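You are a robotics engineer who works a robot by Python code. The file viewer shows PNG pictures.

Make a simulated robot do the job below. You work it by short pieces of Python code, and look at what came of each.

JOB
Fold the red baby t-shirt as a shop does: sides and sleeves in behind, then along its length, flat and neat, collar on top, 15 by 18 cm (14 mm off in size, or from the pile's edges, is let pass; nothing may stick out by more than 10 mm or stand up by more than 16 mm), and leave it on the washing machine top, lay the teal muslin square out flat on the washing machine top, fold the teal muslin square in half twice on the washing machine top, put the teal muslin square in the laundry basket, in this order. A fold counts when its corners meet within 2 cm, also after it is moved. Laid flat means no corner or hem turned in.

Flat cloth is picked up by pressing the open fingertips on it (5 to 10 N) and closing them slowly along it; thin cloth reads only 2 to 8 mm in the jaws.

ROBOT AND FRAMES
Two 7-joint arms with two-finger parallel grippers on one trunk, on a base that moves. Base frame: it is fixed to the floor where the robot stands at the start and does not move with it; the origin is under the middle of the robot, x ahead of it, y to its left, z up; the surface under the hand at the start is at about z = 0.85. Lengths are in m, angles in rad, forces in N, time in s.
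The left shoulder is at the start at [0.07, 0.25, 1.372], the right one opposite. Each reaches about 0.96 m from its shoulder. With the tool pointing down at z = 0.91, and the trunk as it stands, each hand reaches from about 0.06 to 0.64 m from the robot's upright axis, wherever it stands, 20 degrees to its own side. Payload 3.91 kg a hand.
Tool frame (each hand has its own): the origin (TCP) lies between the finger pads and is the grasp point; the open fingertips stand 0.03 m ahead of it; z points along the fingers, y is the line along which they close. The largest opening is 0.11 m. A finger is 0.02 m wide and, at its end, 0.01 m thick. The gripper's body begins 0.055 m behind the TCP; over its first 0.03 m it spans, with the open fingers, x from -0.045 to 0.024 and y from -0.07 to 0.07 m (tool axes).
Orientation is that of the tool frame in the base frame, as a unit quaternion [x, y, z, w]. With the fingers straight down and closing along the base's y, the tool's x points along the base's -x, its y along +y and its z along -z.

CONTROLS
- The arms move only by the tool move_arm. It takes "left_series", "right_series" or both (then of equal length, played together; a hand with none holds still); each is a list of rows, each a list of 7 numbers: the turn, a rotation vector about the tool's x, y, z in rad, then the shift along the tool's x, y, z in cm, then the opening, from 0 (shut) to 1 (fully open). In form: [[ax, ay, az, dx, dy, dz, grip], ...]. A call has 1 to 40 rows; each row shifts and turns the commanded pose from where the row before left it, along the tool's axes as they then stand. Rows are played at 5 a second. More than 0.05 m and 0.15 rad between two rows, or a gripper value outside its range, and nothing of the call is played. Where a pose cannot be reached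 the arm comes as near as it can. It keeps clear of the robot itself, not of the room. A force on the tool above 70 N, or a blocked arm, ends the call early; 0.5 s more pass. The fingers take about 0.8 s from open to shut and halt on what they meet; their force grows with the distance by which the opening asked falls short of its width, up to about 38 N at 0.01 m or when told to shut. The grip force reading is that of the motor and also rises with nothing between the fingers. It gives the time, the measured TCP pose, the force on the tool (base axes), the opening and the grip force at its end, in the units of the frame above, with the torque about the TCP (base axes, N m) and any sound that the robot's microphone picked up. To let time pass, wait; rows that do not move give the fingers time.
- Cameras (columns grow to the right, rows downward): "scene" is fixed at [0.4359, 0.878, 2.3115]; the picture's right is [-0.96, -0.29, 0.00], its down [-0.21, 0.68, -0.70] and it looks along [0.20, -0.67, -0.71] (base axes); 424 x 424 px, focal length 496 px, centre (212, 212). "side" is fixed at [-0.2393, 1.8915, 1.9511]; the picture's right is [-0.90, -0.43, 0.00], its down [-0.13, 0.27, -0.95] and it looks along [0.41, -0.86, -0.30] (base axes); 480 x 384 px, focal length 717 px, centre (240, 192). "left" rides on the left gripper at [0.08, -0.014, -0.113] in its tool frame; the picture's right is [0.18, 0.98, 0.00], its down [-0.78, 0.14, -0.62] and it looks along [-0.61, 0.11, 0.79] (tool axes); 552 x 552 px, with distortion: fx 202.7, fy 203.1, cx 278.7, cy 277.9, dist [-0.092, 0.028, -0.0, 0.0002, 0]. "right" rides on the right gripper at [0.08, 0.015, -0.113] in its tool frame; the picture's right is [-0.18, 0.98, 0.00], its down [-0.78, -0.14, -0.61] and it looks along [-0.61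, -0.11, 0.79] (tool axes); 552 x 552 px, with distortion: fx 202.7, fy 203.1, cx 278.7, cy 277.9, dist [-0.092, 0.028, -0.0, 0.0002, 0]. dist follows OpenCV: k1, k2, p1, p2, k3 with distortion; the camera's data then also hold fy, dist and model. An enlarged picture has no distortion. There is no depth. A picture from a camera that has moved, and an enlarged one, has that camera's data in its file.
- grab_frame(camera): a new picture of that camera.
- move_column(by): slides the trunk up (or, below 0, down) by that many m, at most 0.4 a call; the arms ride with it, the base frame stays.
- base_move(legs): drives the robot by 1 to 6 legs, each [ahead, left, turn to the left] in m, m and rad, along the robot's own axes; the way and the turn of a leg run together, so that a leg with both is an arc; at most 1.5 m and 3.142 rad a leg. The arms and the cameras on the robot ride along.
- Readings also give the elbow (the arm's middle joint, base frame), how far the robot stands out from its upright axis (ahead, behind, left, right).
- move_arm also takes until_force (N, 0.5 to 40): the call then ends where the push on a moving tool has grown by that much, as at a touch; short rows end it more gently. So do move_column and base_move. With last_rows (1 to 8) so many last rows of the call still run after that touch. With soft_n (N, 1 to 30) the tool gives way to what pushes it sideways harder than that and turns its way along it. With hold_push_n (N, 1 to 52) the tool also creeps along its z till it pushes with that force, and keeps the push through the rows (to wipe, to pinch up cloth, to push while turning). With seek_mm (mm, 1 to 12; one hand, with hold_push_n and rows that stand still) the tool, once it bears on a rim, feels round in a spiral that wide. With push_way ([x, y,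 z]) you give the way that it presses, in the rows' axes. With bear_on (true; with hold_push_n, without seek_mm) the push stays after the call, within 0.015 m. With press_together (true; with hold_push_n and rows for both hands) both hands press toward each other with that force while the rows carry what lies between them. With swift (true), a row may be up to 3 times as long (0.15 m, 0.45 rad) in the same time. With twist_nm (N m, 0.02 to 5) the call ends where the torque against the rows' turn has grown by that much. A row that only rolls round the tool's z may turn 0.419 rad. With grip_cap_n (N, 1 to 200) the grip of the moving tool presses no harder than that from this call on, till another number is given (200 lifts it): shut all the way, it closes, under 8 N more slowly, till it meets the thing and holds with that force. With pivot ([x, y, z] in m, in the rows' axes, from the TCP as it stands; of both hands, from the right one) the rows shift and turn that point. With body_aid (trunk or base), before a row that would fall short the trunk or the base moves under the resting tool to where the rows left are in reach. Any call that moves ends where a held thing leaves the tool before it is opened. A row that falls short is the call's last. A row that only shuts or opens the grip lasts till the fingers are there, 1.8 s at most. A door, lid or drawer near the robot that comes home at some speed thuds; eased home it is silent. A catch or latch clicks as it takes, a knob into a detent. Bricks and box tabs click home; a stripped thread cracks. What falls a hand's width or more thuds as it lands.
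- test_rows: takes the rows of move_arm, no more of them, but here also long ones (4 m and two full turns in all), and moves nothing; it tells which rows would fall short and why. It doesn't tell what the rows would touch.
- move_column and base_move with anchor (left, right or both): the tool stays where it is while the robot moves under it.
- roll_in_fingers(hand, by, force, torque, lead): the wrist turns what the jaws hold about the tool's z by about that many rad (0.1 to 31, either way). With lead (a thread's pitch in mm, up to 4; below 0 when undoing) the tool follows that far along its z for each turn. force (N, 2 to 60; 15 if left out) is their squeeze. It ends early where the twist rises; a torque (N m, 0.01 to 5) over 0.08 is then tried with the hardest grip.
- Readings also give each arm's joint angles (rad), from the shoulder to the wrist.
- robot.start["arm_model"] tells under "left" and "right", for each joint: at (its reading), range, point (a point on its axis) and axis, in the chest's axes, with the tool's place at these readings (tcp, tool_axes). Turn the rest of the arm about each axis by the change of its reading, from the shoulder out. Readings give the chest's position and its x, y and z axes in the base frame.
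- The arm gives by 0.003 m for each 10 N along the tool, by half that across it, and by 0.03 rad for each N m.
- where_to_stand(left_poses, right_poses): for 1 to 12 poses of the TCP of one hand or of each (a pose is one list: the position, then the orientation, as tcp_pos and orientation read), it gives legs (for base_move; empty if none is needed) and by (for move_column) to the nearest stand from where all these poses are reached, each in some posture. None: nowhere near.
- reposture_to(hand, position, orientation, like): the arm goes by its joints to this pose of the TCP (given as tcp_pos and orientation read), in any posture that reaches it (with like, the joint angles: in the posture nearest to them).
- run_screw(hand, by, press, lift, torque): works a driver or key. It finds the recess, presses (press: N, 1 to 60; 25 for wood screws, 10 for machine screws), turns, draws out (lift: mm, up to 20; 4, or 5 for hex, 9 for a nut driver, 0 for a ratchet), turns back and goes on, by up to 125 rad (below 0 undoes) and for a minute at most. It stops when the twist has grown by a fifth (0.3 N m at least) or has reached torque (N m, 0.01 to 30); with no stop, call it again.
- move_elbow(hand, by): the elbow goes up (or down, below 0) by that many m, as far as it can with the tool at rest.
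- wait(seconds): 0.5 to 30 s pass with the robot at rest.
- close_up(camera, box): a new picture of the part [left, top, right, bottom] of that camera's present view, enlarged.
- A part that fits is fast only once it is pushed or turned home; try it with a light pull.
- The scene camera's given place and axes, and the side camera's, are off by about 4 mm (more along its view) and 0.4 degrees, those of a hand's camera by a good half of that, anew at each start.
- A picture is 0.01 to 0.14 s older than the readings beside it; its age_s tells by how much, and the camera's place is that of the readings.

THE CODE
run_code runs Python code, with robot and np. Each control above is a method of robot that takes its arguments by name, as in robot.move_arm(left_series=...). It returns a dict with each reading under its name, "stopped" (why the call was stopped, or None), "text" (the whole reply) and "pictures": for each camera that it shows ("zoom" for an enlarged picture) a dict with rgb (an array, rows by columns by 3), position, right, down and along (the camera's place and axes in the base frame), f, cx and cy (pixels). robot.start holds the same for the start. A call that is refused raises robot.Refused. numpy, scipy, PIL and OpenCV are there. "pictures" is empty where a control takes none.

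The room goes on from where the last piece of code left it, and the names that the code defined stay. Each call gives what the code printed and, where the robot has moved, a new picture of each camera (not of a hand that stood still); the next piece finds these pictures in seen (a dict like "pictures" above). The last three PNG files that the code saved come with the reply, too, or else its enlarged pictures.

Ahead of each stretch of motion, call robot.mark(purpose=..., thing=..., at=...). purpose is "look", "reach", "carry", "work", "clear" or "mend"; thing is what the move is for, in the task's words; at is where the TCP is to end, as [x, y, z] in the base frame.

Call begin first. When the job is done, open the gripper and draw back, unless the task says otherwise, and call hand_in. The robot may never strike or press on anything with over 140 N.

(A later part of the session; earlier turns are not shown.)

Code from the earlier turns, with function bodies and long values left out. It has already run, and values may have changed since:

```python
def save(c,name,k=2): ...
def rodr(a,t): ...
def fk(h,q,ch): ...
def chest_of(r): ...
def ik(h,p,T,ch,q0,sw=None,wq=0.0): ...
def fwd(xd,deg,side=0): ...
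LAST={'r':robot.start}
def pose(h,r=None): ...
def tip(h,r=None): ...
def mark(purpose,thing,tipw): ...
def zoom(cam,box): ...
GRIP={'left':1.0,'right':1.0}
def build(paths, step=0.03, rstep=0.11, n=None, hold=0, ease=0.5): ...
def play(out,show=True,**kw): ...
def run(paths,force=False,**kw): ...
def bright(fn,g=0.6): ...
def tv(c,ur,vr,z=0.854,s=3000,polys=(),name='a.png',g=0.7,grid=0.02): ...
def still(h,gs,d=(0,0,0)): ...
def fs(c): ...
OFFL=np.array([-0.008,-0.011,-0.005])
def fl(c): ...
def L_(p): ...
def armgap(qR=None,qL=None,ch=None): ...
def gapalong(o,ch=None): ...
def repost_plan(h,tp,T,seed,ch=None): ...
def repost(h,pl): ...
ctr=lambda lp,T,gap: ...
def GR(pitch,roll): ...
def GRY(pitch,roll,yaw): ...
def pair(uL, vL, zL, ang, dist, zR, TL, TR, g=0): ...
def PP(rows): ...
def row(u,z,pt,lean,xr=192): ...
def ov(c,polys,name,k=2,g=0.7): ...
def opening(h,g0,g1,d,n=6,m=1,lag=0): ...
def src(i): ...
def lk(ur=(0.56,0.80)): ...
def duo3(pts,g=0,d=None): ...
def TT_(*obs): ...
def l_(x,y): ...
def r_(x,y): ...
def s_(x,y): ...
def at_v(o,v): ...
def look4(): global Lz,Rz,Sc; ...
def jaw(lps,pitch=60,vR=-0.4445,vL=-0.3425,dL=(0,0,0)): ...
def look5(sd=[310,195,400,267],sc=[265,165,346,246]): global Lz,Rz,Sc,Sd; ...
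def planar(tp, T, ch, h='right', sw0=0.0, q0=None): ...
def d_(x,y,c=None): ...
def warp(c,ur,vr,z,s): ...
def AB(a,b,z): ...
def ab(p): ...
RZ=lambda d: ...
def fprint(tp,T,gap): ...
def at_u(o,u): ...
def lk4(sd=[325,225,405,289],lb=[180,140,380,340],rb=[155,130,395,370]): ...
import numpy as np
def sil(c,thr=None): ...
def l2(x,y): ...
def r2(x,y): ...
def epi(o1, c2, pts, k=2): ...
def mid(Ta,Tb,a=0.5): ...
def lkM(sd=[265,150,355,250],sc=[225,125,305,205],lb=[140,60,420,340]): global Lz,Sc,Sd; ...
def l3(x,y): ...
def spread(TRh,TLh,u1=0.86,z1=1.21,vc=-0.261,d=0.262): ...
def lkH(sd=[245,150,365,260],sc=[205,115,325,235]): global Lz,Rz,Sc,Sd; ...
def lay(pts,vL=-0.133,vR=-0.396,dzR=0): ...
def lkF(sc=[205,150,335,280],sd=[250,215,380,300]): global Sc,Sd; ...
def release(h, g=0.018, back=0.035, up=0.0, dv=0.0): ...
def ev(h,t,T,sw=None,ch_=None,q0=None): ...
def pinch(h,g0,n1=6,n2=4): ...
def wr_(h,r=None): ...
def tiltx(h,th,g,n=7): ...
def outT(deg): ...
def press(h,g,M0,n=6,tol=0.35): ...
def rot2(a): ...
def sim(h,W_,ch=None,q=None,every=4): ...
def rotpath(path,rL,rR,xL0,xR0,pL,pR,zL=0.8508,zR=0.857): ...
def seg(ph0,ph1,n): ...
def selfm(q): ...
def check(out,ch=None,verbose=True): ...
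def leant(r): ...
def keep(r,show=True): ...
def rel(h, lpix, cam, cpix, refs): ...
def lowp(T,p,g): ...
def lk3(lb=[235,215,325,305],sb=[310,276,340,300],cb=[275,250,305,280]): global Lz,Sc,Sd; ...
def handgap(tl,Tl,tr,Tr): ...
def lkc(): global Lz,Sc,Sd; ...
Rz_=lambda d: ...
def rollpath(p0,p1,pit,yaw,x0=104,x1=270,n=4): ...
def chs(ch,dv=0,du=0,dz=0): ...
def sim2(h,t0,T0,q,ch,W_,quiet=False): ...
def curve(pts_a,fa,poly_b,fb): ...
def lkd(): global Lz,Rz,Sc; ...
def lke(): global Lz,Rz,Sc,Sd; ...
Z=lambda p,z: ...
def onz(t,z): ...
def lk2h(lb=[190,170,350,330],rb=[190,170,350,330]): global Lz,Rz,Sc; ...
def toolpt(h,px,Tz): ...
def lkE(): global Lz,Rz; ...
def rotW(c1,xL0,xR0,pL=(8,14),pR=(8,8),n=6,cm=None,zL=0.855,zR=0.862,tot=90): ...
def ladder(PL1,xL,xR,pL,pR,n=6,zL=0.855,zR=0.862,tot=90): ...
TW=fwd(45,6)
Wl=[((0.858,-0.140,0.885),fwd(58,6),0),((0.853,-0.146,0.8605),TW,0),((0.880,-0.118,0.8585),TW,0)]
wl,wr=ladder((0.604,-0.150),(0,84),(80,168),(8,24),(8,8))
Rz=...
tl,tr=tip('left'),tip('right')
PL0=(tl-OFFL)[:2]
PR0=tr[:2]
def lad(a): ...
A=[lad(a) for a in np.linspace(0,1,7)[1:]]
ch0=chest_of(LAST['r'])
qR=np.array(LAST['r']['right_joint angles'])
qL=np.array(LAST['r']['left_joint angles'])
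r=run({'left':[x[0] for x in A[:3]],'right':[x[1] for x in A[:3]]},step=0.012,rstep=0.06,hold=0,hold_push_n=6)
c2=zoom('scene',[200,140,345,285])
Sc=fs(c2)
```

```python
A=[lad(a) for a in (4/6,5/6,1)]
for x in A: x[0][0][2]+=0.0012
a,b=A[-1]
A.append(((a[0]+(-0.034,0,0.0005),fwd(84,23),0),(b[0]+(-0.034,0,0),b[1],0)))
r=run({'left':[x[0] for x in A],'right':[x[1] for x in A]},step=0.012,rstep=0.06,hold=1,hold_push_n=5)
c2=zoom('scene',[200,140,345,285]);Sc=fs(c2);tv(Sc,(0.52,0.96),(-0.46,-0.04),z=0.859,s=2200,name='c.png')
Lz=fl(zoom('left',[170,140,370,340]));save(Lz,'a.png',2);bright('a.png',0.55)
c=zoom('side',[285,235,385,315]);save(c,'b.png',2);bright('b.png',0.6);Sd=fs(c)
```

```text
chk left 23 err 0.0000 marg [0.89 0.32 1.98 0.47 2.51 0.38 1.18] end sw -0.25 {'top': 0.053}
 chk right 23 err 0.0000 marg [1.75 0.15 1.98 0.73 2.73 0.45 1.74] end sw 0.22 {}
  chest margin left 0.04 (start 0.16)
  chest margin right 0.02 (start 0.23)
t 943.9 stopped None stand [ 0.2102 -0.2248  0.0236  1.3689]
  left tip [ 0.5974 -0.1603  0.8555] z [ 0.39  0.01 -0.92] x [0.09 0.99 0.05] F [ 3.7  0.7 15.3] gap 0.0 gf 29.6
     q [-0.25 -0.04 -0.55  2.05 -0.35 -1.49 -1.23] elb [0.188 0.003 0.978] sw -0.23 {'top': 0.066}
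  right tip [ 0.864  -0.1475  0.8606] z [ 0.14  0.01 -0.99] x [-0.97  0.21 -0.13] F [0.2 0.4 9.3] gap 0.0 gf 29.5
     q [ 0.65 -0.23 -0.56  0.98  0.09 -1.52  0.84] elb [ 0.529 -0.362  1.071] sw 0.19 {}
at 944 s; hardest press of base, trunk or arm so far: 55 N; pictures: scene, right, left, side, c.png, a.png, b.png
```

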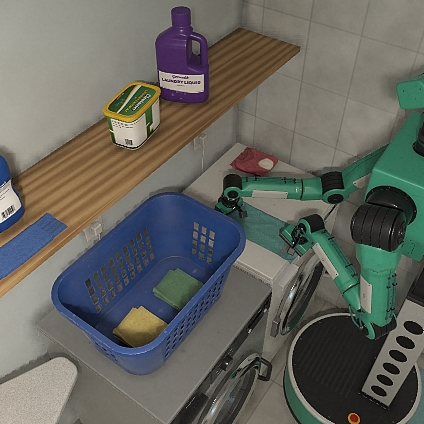

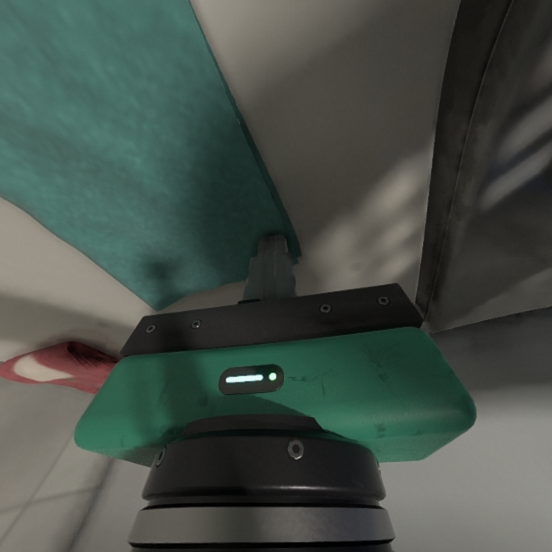

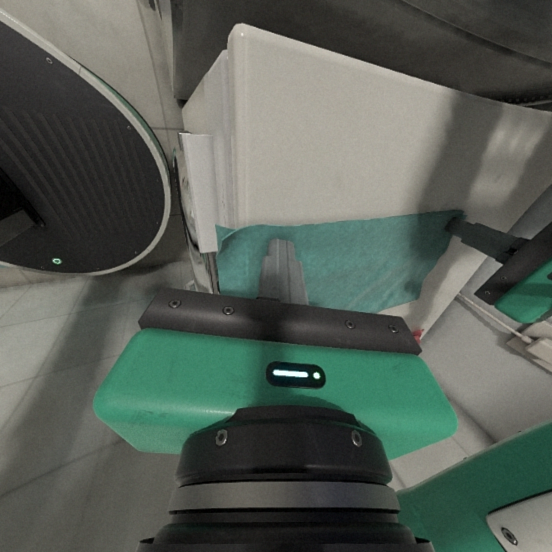

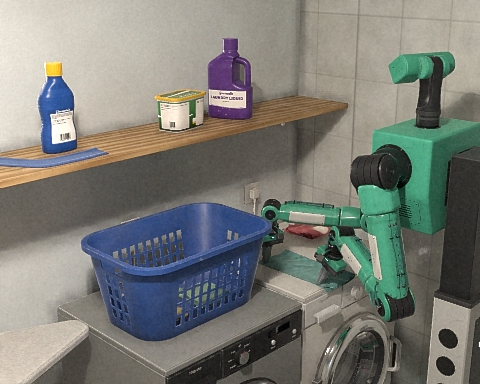

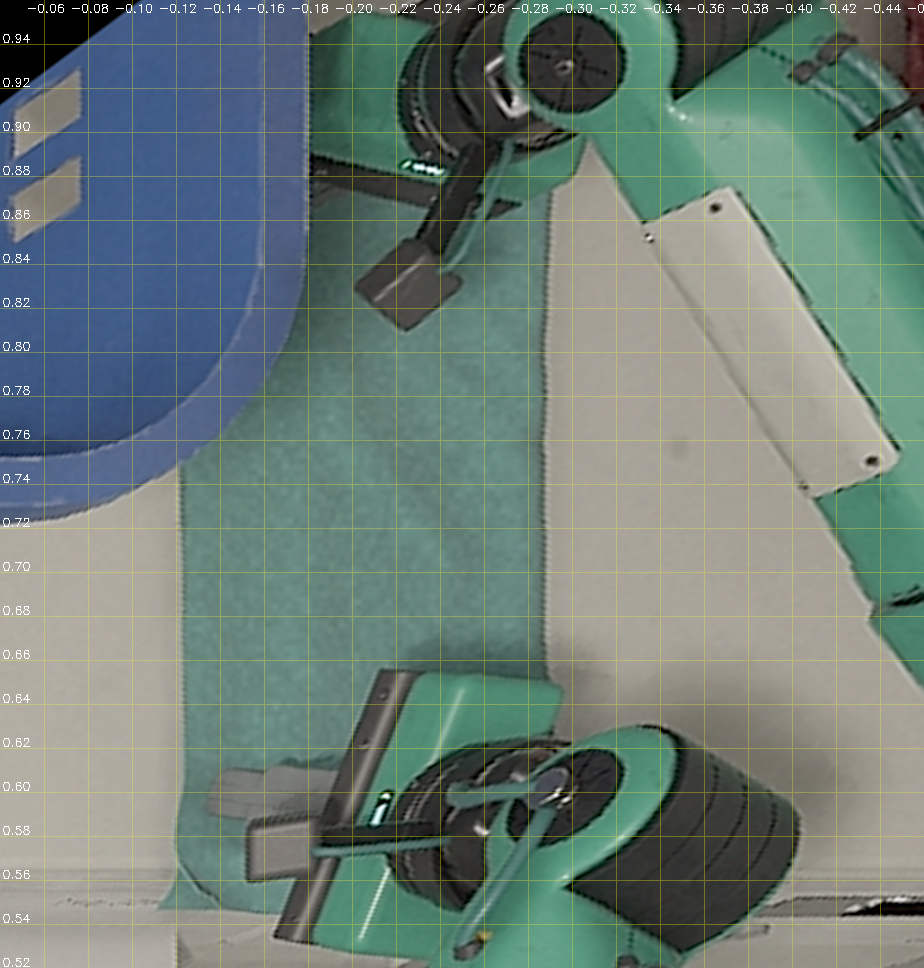

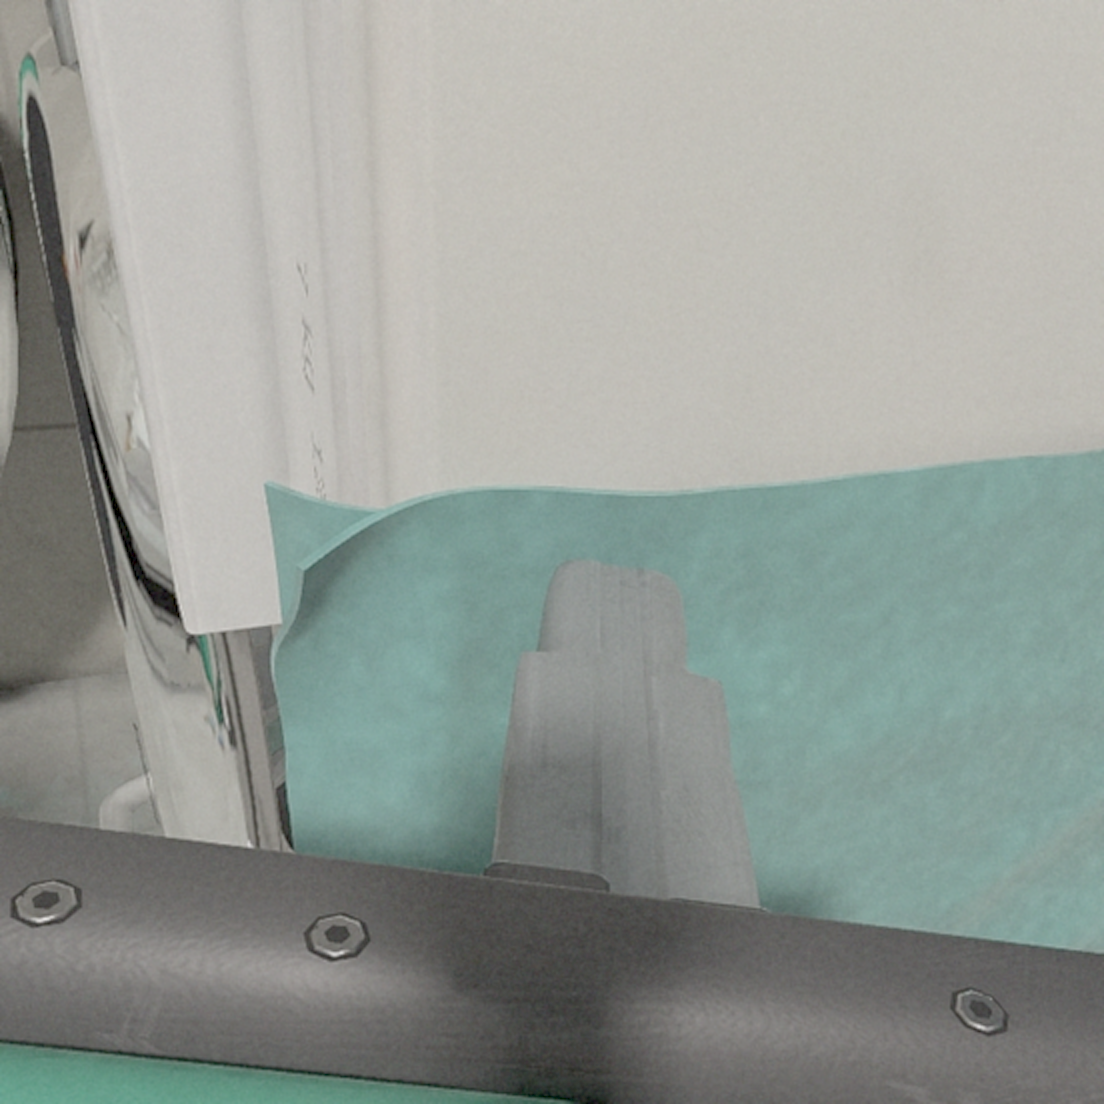

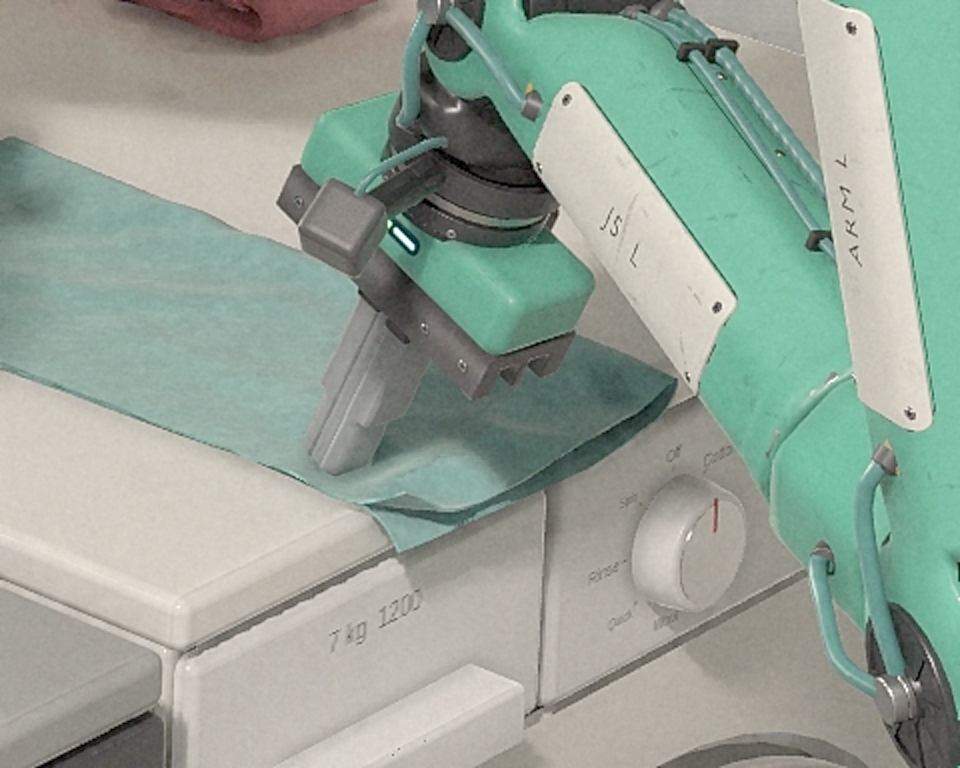

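```python
def SP(xd,p,s): return fwd(xd,p)@rodr([0,1,0],np.radians(s))
SL_,SR_=-7,13
TCl=SP(90,68,SL_);TCr=SP(90,58,SR_)
print(TCl.round(2),TCr.round(2))
tl,tr=tip('left'),tip('right')
Wl=[(tl+(-0.006,0,0.02),fwd(84,26),0),((0.565,-0.152,0.892),SP(86,40,-3),0.01),((0.535,-0.147,0.890),SP(88,55,-5),0.03),lowp(TCl,(0.515,-0.143,0.848),0.05),lowp(TCl,(0.530,-0.144,0.832),0.052)]
Wr=[(tr+(-0.005,-0.003,0.03),fwd(165,9),0),((0.73,-0.25,0.925),SP(125,25,5),0),((0.57,-0.295,0.905),SP(98,44,10),0.02),lowp(TCr,(0.518,-0.285,0.862),0.045),lowp(TCr,(0.533,-0.282,0.846),0.048)]
ch0=chest_of(LAST['r']);qR=np.array(LAST['r']['right_joint angles']);qL=np.array(LAST['r']['left_joint angles'])
q1=sim2('left',tip('left'),pose('left')[1],qL,ch0,Wl);q2=sim2('right',tip('right'),pose('right')[1],qR,ch0,Wr)
o=build({'left':Wl,'right':Wr},step=0.025)
print([round(handgap(a[0]+a[1][:,2]*0.03,a[1],w[0]+w[1][:,2]*0.03,w[1]),3) for a,w in zip(o['left'],o['right'])])
pts=[(0.575,0.866,58),(0.615,0.918,45),(0.680,0.982,32),(0.720,0.998,27),(0.765,0.972,19),(0.835,0.905,3),(0.866,0.872,-12)]
Fl=[((u-0.006,-0.144,z-0.003),SP(90,p+(8 if u<0.65 else 0),SL_),0) for u,z,p in pts];Fr=[((u,-0.279,z),SP(90,p,SR_),0) for u,z,p in pts]
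sim2('left',Wl[-1][0],TCl,q1,ch0,Fl);sim2('right',Wr[-1][0],TCr,q2,ch0,Fr)
print([round(handgap(a[0],a[1],w[0],w[1]),3) for a,w in zip(Fl,Fr)])
```

```text
[[ 0.11  0.37  0.92]
 [ 0.99 -0.   -0.12]
 [-0.05  0.93 -0.37]] [[-0.19  0.53  0.83]
 [ 0.97 -0.    0.22]
 [ 0.12  0.85 -0.52]]
l [ 0.591 -0.16   0.875] e0.0000 [-0.28 -0.02 -0.58  2.1  -0.38 -1.47 -1.22] mg 0.37@1 sw -0.24 self 0.09 {}
l [ 0.565 -0.152  0.892] e0.0000 [-0.44  0.09 -0.62  2.2  -0.5  -1.16 -1.09] mg 0.31@3 sw -0.31 self 0.14 {}
l [ 0.535 -0.147  0.89 ] e0.0000 [-0.63  0.16 -0.62  2.17 -0.82 -0.74 -0.82] mg 0.31@3 sw -0.55 self 0.25 {}
l [ 0.524 -0.143  0.871] e0.0001 [-0.73  0.12 -0.52  2.02 -1.42 -0.39 -0.25] mg 0.39@3 sw -0.81 self 0.23 {}
l [ 0.54  -0.144  0.856] e0.0000 [-0.69  0.11 -0.51  1.97 -1.41 -0.38 -0.23] mg 0.44@0 sw -0.73 self 0.23 {}
r [ 0.859 -0.151  0.891] e0.0000 [ 0.64 -0.22 -0.56  1.08  0.08 -1.6   0.88] mg 0.17@1 sw 0.18 self 0.05 {}
r [ 0.73  -0.25   0.925] e0.0000 [ 0.11 -0.11 -0.45  1.89 -0.16 -1.66  1.37] mg 0.20@1 sw -0.05 self 0.00 {}
r [ 0.57  -0.295  0.905] e0.0000 [-0.57  0.   -0.44  2.27 -0.32 -0.98  1.74] mg 0.24@3 sw -0.43 self 0.02 {}
r [ 0.53  -0.285  0.881] e0.0000 [-0.8  -0.03 -0.38  2.15 -0.45 -0.37  1.89] mg 0.27@3 sw -0.87 self 0.09 {}
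r [ 0.546 -0.282  0.866] e0.0000 [-0.75 -0.04 -0.37  2.09 -0.44 -0.37  1.89] mg 0.37@1 sw -0.79 self 0.08 {}
[np.float64(0.1), np.float64(0.103), np.float64(0.104), np.float64(0.1), np.float64(0.093), np.float64(0.082), np.float64(0.07), np.float64(0.058), np.float64(0.048), np.float64(0.041), np.float64(0.032), np.float64(0.026), np.float64(0.023), np.float64(0.024), np.float64(0.027), np.float64(0.031), np.float64(0.035), np.float64(0.041), np.float64(0.046), np.float64(0.048), np.float64(0.046), np.float64(0.044)]
l [ 0.569 -0.144  0.863] e0.0000 [-0.59  0.16 -0.56  1.99 -1.13 -0.48 -0.44] mg 0.51@0 sw -0.48 self 0.25 {}
l [ 0.609 -0.144  0.915] e0.0000 [-0.36  0.24 -0.66  2.18 -0.54 -0.96 -0.85] mg 0.33@3 sw -0.07 self 0.33 {}
l [ 0.674 -0.144  0.979] e0.0000 [ 0.01  0.08 -0.55  2.21 -0.09 -1.63 -1.09] mg 0.28@3 sw 0.09 self 0.20 {}
l [ 0.714 -0.144  0.995] e0.0000 [ 0.16  0.02 -0.48  2.11 -0.   -1.76 -1.13] mg 0.24@5 sw 0.10 self 0.14 {'basket': 0.055}
l [ 0.759 -0.144  0.969] e0.0000 [ 0.28 -0.02 -0.41  1.89  0.08 -1.8  -1.16] mg 0.21@5 sw 0.10 self 0.11 {'basket': 0.042}
l [ 0.829 -0.144  0.902] e0.0000 [ 0.5  -0.08 -0.33  1.38  0.19 -1.78 -1.22] mg 0.20@5 sw 0.10 self 0.12 {'basket': 0.044}
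l [ 0.86  -0.144  0.869] e0.0000 [ 0.72 -0.13 -0.27  0.89  0.26 -1.78 -1.27] mg 0.21@5 sw 0.09 self 0.15 {'basket': 0.035}
r [ 0.575 -0.279  0.866] e0.0000 [-0.66 -0.03 -0.38  2.07 -0.41 -0.43  1.89] mg 0.37@1 sw -0.64 self 0.09 {}
r [ 0.615 -0.279  0.918] e0.0000 [-0.47 -0.05 -0.4   2.22 -0.23 -0.99  1.8 ] mg 0.29@3 sw -0.36 self 0.07 {}
r [ 0.68  -0.279  0.982] e0.0000 [-0.12 -0.17 -0.32  2.22 -0.12 -1.56  1.74] mg 0.23@1 sw -0.24 self -0.05 {}
r [ 0.72  -0.279  0.998] e0.0000 [ 0.05 -0.22 -0.26  2.13 -0.08 -1.72  1.73] mg 0.19@1 sw -0.22 self -0.10 {}
r [ 0.765 -0.279  0.972] e0.0000 [ 0.2  -0.23 -0.17  1.91 -0.03 -1.78  1.73] mg 0.17@1 sw -0.21 self -0.11 {}
r [ 0.835 -0.279  0.905] e0.0000 [ 0.45 -0.23 -0.05  1.41  0.03 -1.79  1.74] mg 0.17@1 sw -0.20 self -0.11 {}
r [ 0.866 -0.279  0.872] e0.0000 [ 0.69 -0.21  0.03  0.93  0.08 -1.8   1.76] mg 0.18@1 sw -0.19 self 0.02 {}
[np.float64(0.039), np.float64(0.039), np.float64(0.037), np.float64(0.037), np.float64(0.037), np.float64(0.037), np.float64(0.037)]
at 944 s; hardest press of base, trunk or arm so far: 55 N; pictures: none, as the robot has not moved
```

```python
for sw in (0.35,0.45,0.55):
    p,T=pose('right');qs,e=ik('right',p,T,ch0,qR,sw=sw)
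    print('sw',sw,'dz',(fk('right',qs,ch0)[2][3]-fk('right',qR,ch0)[2][3]).round(3))
    q2=sim2('right',tip('right'),T,qs,ch0,Wr+Fr)
```

```text
sw 0.35 dz [ 0.017 -0.019  0.008]
r [ 0.859 -0.151  0.891] e0.0000 [ 0.69 -0.16 -0.69  1.08  0.21 -1.59  0.97] mg 0.23@1 sw 0.34 self 0.11 {}
r [ 0.73  -0.25   0.925] e0.0000 [ 0.18  0.01 -0.55  1.89 -0.04 -1.68  1.52] mg 0.27@1 sw 0.12 self 0.12 {}
r [ 0.57  -0.295  0.905] e0.0000 [-0.49  0.15 -0.54  2.27 -0.36 -1.04  1.95] mg 0.24@3 sw -0.24 self 0.15 {'wall': 0.026}
r [ 0.53  -0.285  0.881] e0.0000 [-0.75  0.08 -0.46  2.15 -0.64 -0.44  2.16] mg 0.27@3 sw -0.74 self 0.20 {'wall': 0.023}
r [ 0.546 -0.282  0.866] e0.0000 [-0.7   0.07 -0.45  2.09 -0.62 -0.44  2.16] mg 0.39@3 sw -0.65 self 0.19 {'wall': 0.053}
r [ 0.575 -0.279  0.866] e0.0000 [-0.61  0.08 -0.46  2.07 -0.57 -0.49  2.15] mg 0.43@3 sw -0.49 self 0.19 {'wall': 0.052}
r [ 0.615 -0.279  0.918] e0.0000 [-0.4   0.1  -0.5   2.22 -0.26 -1.03  2.  ] mg 0.29@3 sw -0.17 self 0.22 {'wall': 0.039}
r [ 0.68  -0.279  0.982] e0.0000 [-0.06 -0.02 -0.41  2.22 -0.05 -1.58  1.91] mg 0.27@3 sw -0.05 self 0.10 {'wall': 0.054}
r [ 0.72  -0.279  0.998] e0.0000 [ 0.1  -0.07 -0.35  2.13  0.02 -1.73  1.9 ] mg 0.28@5 sw -0.03 self 0.05 {}
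r [ 0.765 -0.279  0.972] e0.0000 [ 0.23 -0.1  -0.28  1.91  0.09 -1.77  1.88] mg 0.23@5 sw -0.03 self 0.02 {}
r [ 0.835 -0.279  0.905] e0.0000 [ 0.46 -0.12 -0.18  1.41  0.18 -1.78  1.85] mg 0.22@5 sw -0.03 self 0.03 {}
r [ 0.866 -0.279  0.872] e0.0000 [ 0.69 -0.14 -0.12  0.93  0.24 -1.79  1.84] mg 0.21@5 sw -0.03 self 0.12 {}
sw 0.45 dz [ 0.027 -0.031  0.014]
r [ 0.859 -0.151  0.891] e0.0000 [ 0.72 -0.12 -0.77  1.08  0.3  -1.58  1.02] mg 0.27@1 sw 0.44 self 0.15 {}
r [ 0.73  -0.25   0.925] e0.0000 [ 0.23  0.09 -0.63  1.89  0.03 -1.68  1.62] mg 0.32@1 sw 0.24 self 0.19 {}
r [ 0.57  -0.295  0.905] e0.0000 [-0.43  0.24 -0.61  2.27 -0.38 -1.08  2.07] mg 0.24@3 sw -0.11 self 0.22 {'wall': -0.01}
r [ 0.53  -0.285  0.881] e0.0000 [-0.7   0.17 -0.53  2.15 -0.76 -0.52  2.36] mg 0.27@3 sw -0.61 self 0.29 {'wall': -0.012}
r [ 0.546 -0.282  0.866] e0.0000 [-0.65  0.16 -0.53  2.09 -0.74 -0.51  2.36] mg 0.39@3 sw -0.52 self 0.28 {'wall': 0.017}
r [ 0.575 -0.279  0.866] e0.0000 [-0.56  0.17 -0.54  2.07 -0.68 -0.56  2.33] mg 0.43@3 sw -0.36 self 0.29 {'wall': 0.017}
r [ 0.615 -0.279  0.918] e0.0000 [-0.33  0.2  -0.58  2.22 -0.28 -1.07  2.14] mg 0.29@3 sw -0.03 self 0.32 {'wall': 0.002}
r [ 0.68  -0.279  0.982] e0.0000 [-0.01  0.09 -0.48  2.22  0.01 -1.58  2.04] mg 0.27@3 sw 0.09 self 0.21 {'wall': 0.015}
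r [ 0.72  -0.279  0.998] e0.0000 [ 0.14  0.04 -0.42  2.13  0.1  -1.72  2.02] mg 0.29@5 sw 0.10 self 0.16 {}
r [ 0.765 -0.279  0.972] e0.0000 [ 0.26 -0.   -0.36  1.91  0.18 -1.76  1.99] mg 0.25@5 sw 0.10 self 0.12 {}
r [ 0.835 -0.279  0.905] e0.0000 [ 0.48 -0.05 -0.28  1.41  0.29 -1.76  1.93] mg 0.24@5 sw 0.09 self 0.13 {}
r [ 0.866 -0.279  0.872] e0.0000 [ 0.7  -0.09 -0.22  0.93  0.36 -1.77  1.89] mg 0.23@5 sw 0.08 self 0.19 {}
sw 0.55 dz [ 0.037 -0.041  0.021]
r [ 0.859 -0.151  0.891] e0.0000 [ 0.76 -0.09 -0.86  1.08  0.39 -1.56  1.07] mg 0.30@1 sw 0.54 self 0.18 {}
r [ 0.73  -0.25   0.925] e0.0000 [ 0.28  0.15 -0.71  1.89  0.1  -1.67  1.71] mg 0.33@5 sw 0.35 self 0.23 {'wall': 0.034}
r [ 0.57  -0.295  0.905] e0.0000 [-0.36  0.34 -0.7   2.27 -0.39 -1.13  2.2 ] mg 0.24@3 sw 0.02 self 0.30 {'wall': -0.043}
r [ 0.53  -0.285  0.881] e0.0000 [-0.62  0.29 -0.65  2.15 -0.85 -0.63  2.55] mg 0.27@3 sw -0.43 self 0.41 {'wall': -0.046}
r [ 0.546 -0.282  0.866] e0.0000 [-0.57  0.28 -0.64  2.09 -0.84 -0.62  2.56] mg 0.39@3 sw -0.36 self 0.40 {'wall': -0.027}
r [ 0.575 -0.279  0.866] e0.0000 [-0.49  0.28 -0.65  2.07 -0.76 -0.65  2.52] mg 0.43@3 sw -0.20 self 0.40 {'wall': -0.024}
r [ 0.615 -0.279  0.918] e0.0000 [-0.26  0.3  -0.67  2.22 -0.29 -1.1   2.29] mg 0.29@3 sw 0.11 self 0.42 {'wall': -0.035}
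r [ 0.68  -0.279  0.982] e0.0000 [ 0.05  0.19 -0.56  2.22  0.06 -1.58  2.17] mg 0.27@3 sw 0.23 self 0.31 {'wall': -0.023}
r [ 0.72  -0.279  0.998] e0.0000 [ 0.19  0.14 -0.5   2.13  0.17 -1.7   2.14] mg 0.31@5 sw 0.24 self 0.26 {'wall': 0.022}
r [ 0.765 -0.279  0.972] e0.0000 [ 0.3   0.1  -0.44  1.91  0.28 -1.73  2.11] mg 0.27@5 sw 0.24 self 0.24 {'wall': 0.041}
r [ 0.835 -0.279  0.905] e0.0000 [ 0.51  0.03 -0.38  1.41  0.4  -1.73  2.02] mg 0.27@5 sw 0.23 self 0.25 {'wall': 0.057}
r [ 0.866 -0.279  0.872] e0.0000 [ 0.71 -0.04 -0.34  0.93  0.48 -1.75  1.95] mg 0.25@5 sw 0.21 self 0.24 {}
at 944 s; hardest press of base, trunk or arm so far: 55 N; pictures: none, as the robot has not moved
```

```python
SR_=18;TCr=SP(92,58,SR_)
Wr=[(tr+(-0.005,-0.003,0.03),fwd(165,9),0),((0.73,-0.25,0.925),SP(128,25,8),0),((0.57,-0.295,0.905),SP(100,44,15),0.02),lowp(TCr,(0.518,-0.287,0.862),0.045),lowp(TCr,(0.533,-0.283,0.846),0.048)]
Fr=[((u,-0.279,z),SP(x,p,SR_),0) for (u,z,p),x in zip(pts,(92,98,104,106,106,102,96))]
q2=sim2('right',tip('right'),pose('right')[1],qR,ch0,Wr+Fr)
print([round(handgap(a[0],a[1],w[0],w[1]),3) for a,w in zip(Fl,Fr)])
```

```text
r [ 0.859 -0.151  0.891] e0.0000 [ 0.64 -0.22 -0.56  1.08  0.08 -1.6   0.88] mg 0.17@1 sw 0.18 self 0.05 {}
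r [ 0.73  -0.25   0.925] e0.0000 [ 0.13 -0.1  -0.43  1.89 -0.09 -1.69  1.31] mg 0.20@1 sw -0.04 self 0.01 {}
r [ 0.57  -0.295  0.905] e0.0000 [-0.57  0.   -0.38  2.28 -0.15 -0.98  1.59] mg 0.23@3 sw -0.38 self 0.03 {}
r [ 0.53  -0.286  0.881] e0.0000 [-0.78  0.03 -0.36  2.16 -0.18 -0.38  1.66] mg 0.26@3 sw -0.74 self 0.14 {}
r [ 0.546 -0.282  0.866] e0.0000 [-0.73  0.02 -0.36  2.1  -0.17 -0.38  1.66] mg 0.38@3 sw -0.66 self 0.14 {}
r [ 0.575 -0.279  0.866] e0.0000 [-0.65  0.01 -0.36  2.08 -0.15 -0.43  1.67] mg 0.41@1 sw -0.53 self 0.13 {}
r [ 0.615 -0.279  0.918] e0.0000 [-0.44 -0.   -0.37  2.23 -0.06 -1.04  1.61] mg 0.28@3 sw -0.26 self 0.12 {}
r [ 0.68  -0.279  0.982] e0.0000 [-0.05 -0.08 -0.31  2.21  0.06 -1.65  1.57] mg 0.26@3 sw -0.11 self 0.04 {}
r [ 0.72  -0.279  0.998] e0.0000 [ 0.12 -0.11 -0.27  2.1   0.12 -1.8   1.56] mg 0.21@5 sw -0.08 self 0.01 {}
r [ 0.765 -0.279  0.972] e0.0000 [ 0.26 -0.13 -0.2   1.87  0.17 -1.84  1.55] mg 0.17@5 sw -0.08 self -0.01 {}
r [ 0.835 -0.279  0.905] e0.0000 [ 0.48 -0.15 -0.09  1.36  0.22 -1.81  1.59] mg 0.17@5 sw -0.10 self 0.00 {}
r [ 0.866 -0.279  0.872] e0.0000 [ 0.7  -0.16 -0.01  0.91  0.24 -1.8   1.68] mg 0.19@5 sw -0.12 self 0.10 {}
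[np.float64(0.053), np.float64(0.053), np.float64(0.053), np.float64(0.054), np.float64(0.054), np.float64(0.053), np.float64(0.052)]
at 944 s; hardest press of base, trunk or arm so far: 55 N; pictures: none, as the robot has not moved
```

```python
SL_=-5;TCl=SP(90,68,SL_)
Wl=[(tl+(-0.006,0,0.02),fwd(84,26),0),((0.565,-0.152,0.892),SP(86,40,-3),0.01),((0.535,-0.147,0.893),SP(88,55,-5),0.03),lowp(TCl,(0.515,-0.143,0.848),0.055),lowp(TCl,(0.530,-0.144,0.832),0.056)]
mark('reach','teal muslin square',(0.57,-0.144,0.855))
r=run({'left':Wl,'right':Wr},step=0.025,hold=1)
def lk2h(lb=[190,170,350,330],rb=[190,170,350,330],cb=[265,210,335,280]):
    global Lz,Rz,Sc
    Lz=fl(zoom('left',lb));save(Lz,'a.png',2);bright('a.png',0.6)
    Rz=zoom('right',rb);save(Rz,'b.png',2);bright('b.png',0.6)
    c=zoom('scene',cb);save(c,'c.png',2);bright('c.png',0.6);Sc=fs(c)
if r: lk2h()
```

```text
chk left 23 err 0.0000 marg [0.42 0.37 1.93 0.31 1.42 0.52 1.78] end sw -0.75 {}
 chk right 23 err 0.0000 marg [0.37 0.17 2.01 0.23 2.69 0.3  1.35] end sw -0.67 {}
  chest margin right 0.01 (start 0.05)
t 949.7 stopped None stand [ 0.2101 -0.2248  0.0236  1.3682]
  left tip [ 0.5385 -0.1442  0.8522] z [ 0.92 -0.09 -0.38] x [ 0.08  1.   -0.03] F [ 0.4 -0.1  0. ] gap 0.0571 gf 0.0
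     q [-0.74  0.   -0.44  1.96 -1.46 -0.31 -0.28] elb [0.017 0.016 1.06 ] sw -0.89 {}
  right tip [ 0.5456 -0.2855  0.8635] z [ 0.79  0.31 -0.52] x [-0.28  0.95  0.14] F [-0.  -1.5  0. ] gap 0.0481 gf 0.1
     q [-0.73  0.03 -0.36  2.11 -0.16 -0.39  1.67] elb [ 0.033 -0.482  1.057] sw -0.64 {'wall': 0.068}
at 950 s; hardest press of base, trunk or arm so far: 55 N; pictures: scene, right, left, side, a.png, b.png, c.png
```

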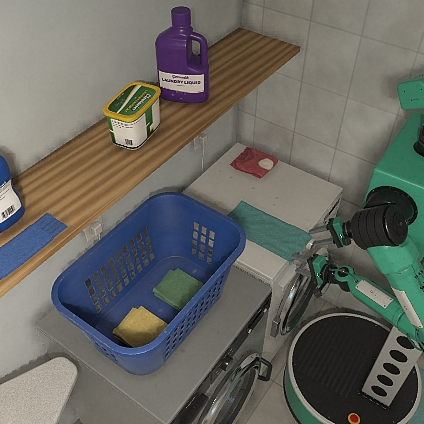

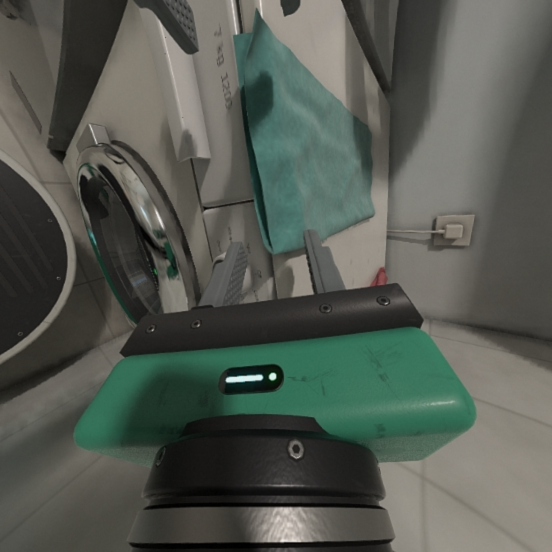

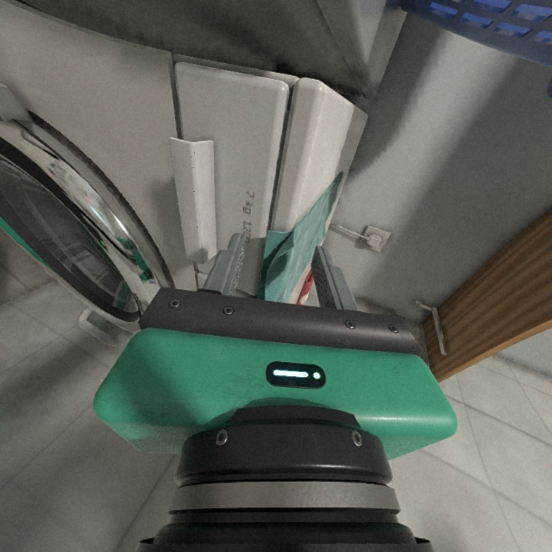

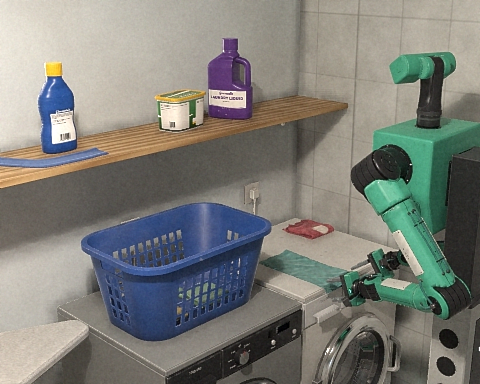

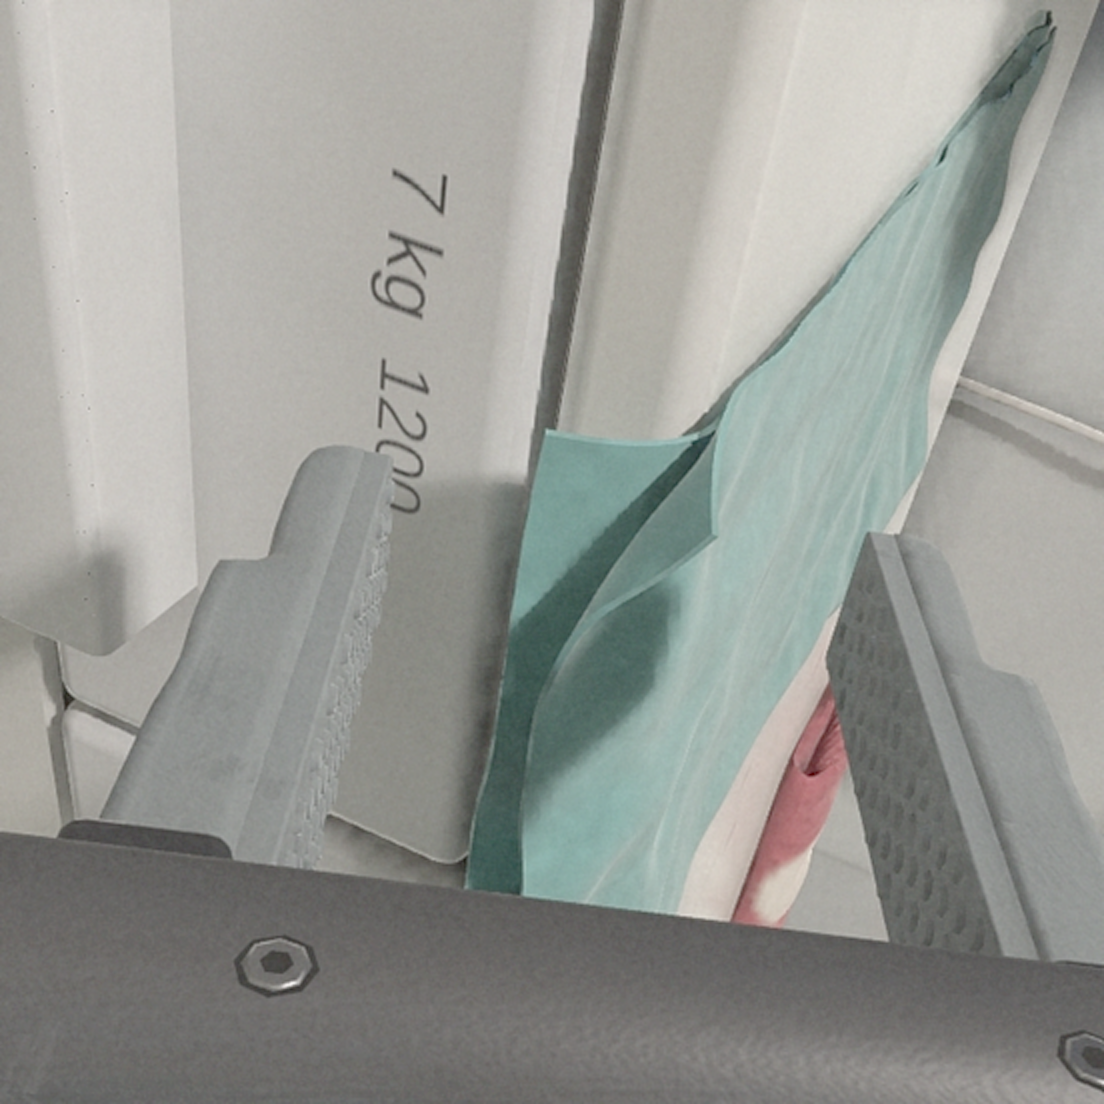

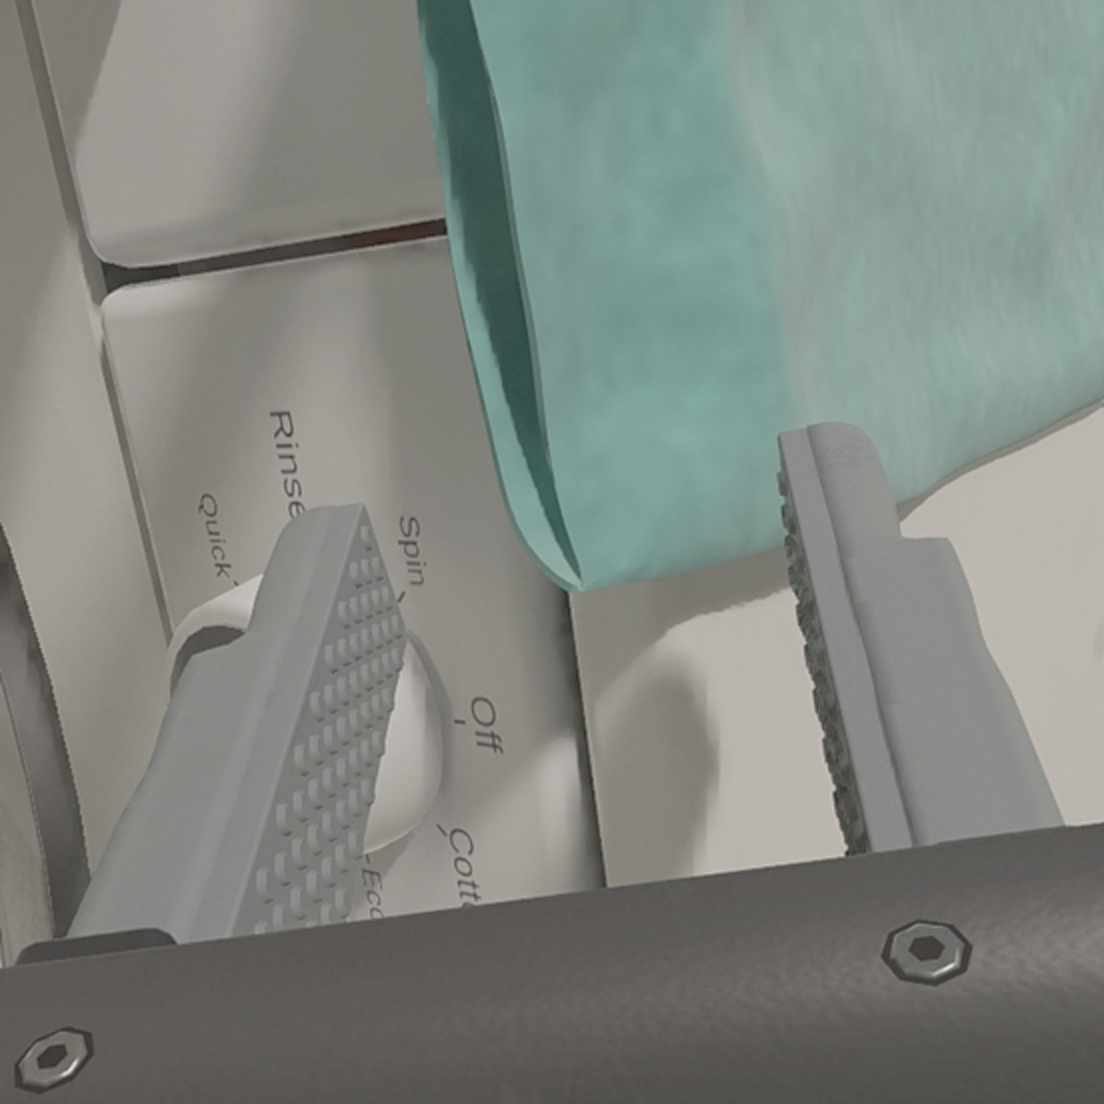

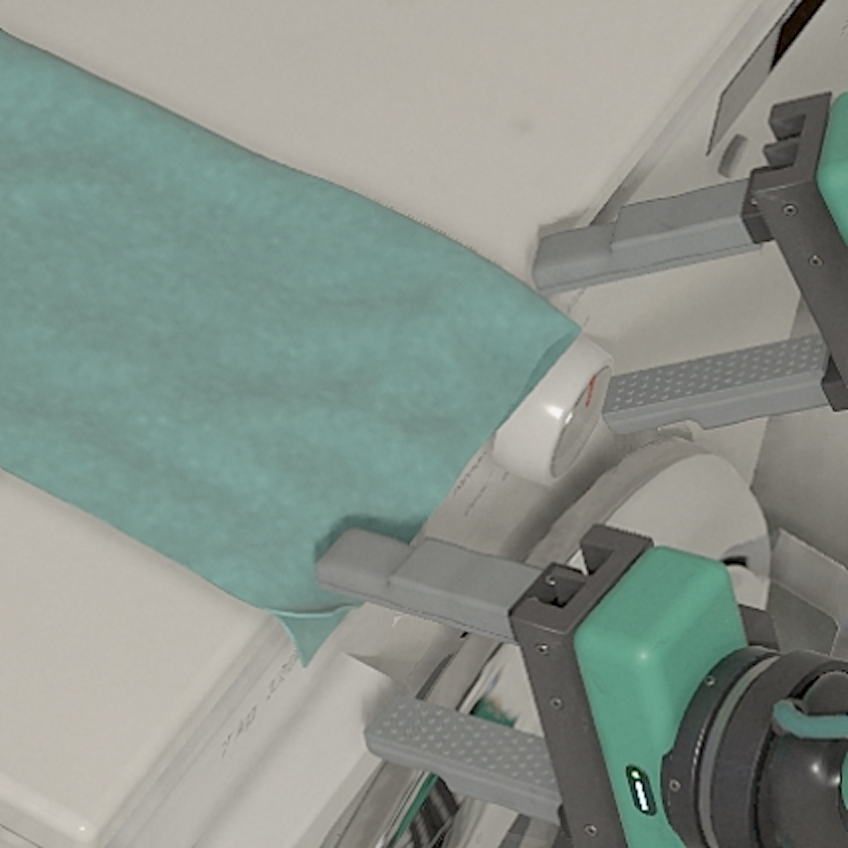

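```python
lk2h()
for h in ['left','right']: print(h,tip(h).round(4),pose(h)[1].round(3).tolist(),GRIP[h])
print(len(Fl),len(Fr))
for a in Fl: print('L',np.round(a[0],4),a[2],a[1][:,2].round(2),a[1][:,1].round(2))
for a in Fr: print('R',np.round(a[0],4),a[2],a[1][:,2].round(2),a[1][:,1].round(2))
```

```text
left [ 0.5385 -0.1442  0.8522] [[0.082, 0.386, 0.919], [0.996, -0.004, -0.087], [-0.03, 0.923, -0.385]] 0.5090909090909091
right [ 0.5456 -0.2855  0.8635] [[-0.284, 0.538, 0.794], [0.949, 0.041, 0.312], [0.136, 0.842, -0.522]] 0.4363636363636364
7 7
L [ 0.569 -0.144  0.863] 0 [ 0.91 -0.12 -0.4 ] [ 0.41 -0.    0.91]
L [ 0.609 -0.144  0.915] 0 [ 0.79 -0.12 -0.6 ] [ 0.6 -0.   0.8]
L [ 0.674 -0.144  0.979] 0 [ 0.53 -0.12 -0.84] [ 0.85 -0.    0.53]
L [ 0.714 -0.144  0.995] 0 [ 0.45 -0.12 -0.88] [ 0.89 -0.    0.45]
L [ 0.759 -0.144  0.969] 0 [ 0.32 -0.12 -0.94] [ 0.95 -0.    0.33]
L [ 0.829 -0.144  0.902] 0 [ 0.05 -0.12 -0.99] [ 1.   -0.    0.05]
L [ 0.86  -0.144  0.869] 0 [-0.21 -0.12 -0.97] [ 0.98 -0.   -0.21]
R [ 0.575 -0.279  0.866] 0 [ 0.8   0.31 -0.51] [0.53 0.03 0.85]
R [ 0.615 -0.279  0.918] 0 [ 0.64  0.31 -0.7 ] [0.7  0.14 0.7 ]
R [ 0.68  -0.279  0.982] 0 [ 0.44  0.3  -0.85] [0.82 0.24 0.51]
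R [ 0.72  -0.279  0.998] 0 [ 0.36  0.3  -0.89] [0.86 0.28 0.44]
R [ 0.765 -0.279  0.972] 0 [ 0.23  0.3  -0.93] [0.91 0.28 0.31]
R [ 0.835 -0.279  0.905] 0 [-0.01  0.3  -0.95] [0.98 0.21 0.05]
R [ 0.866 -0.279  0.872] 0 [-0.23  0.31 -0.92] [ 0.97  0.1  -0.21]
at 950 s; hardest press of base, trunk or arm so far: 55 N; pictures: a.png, b.png, c.png
```

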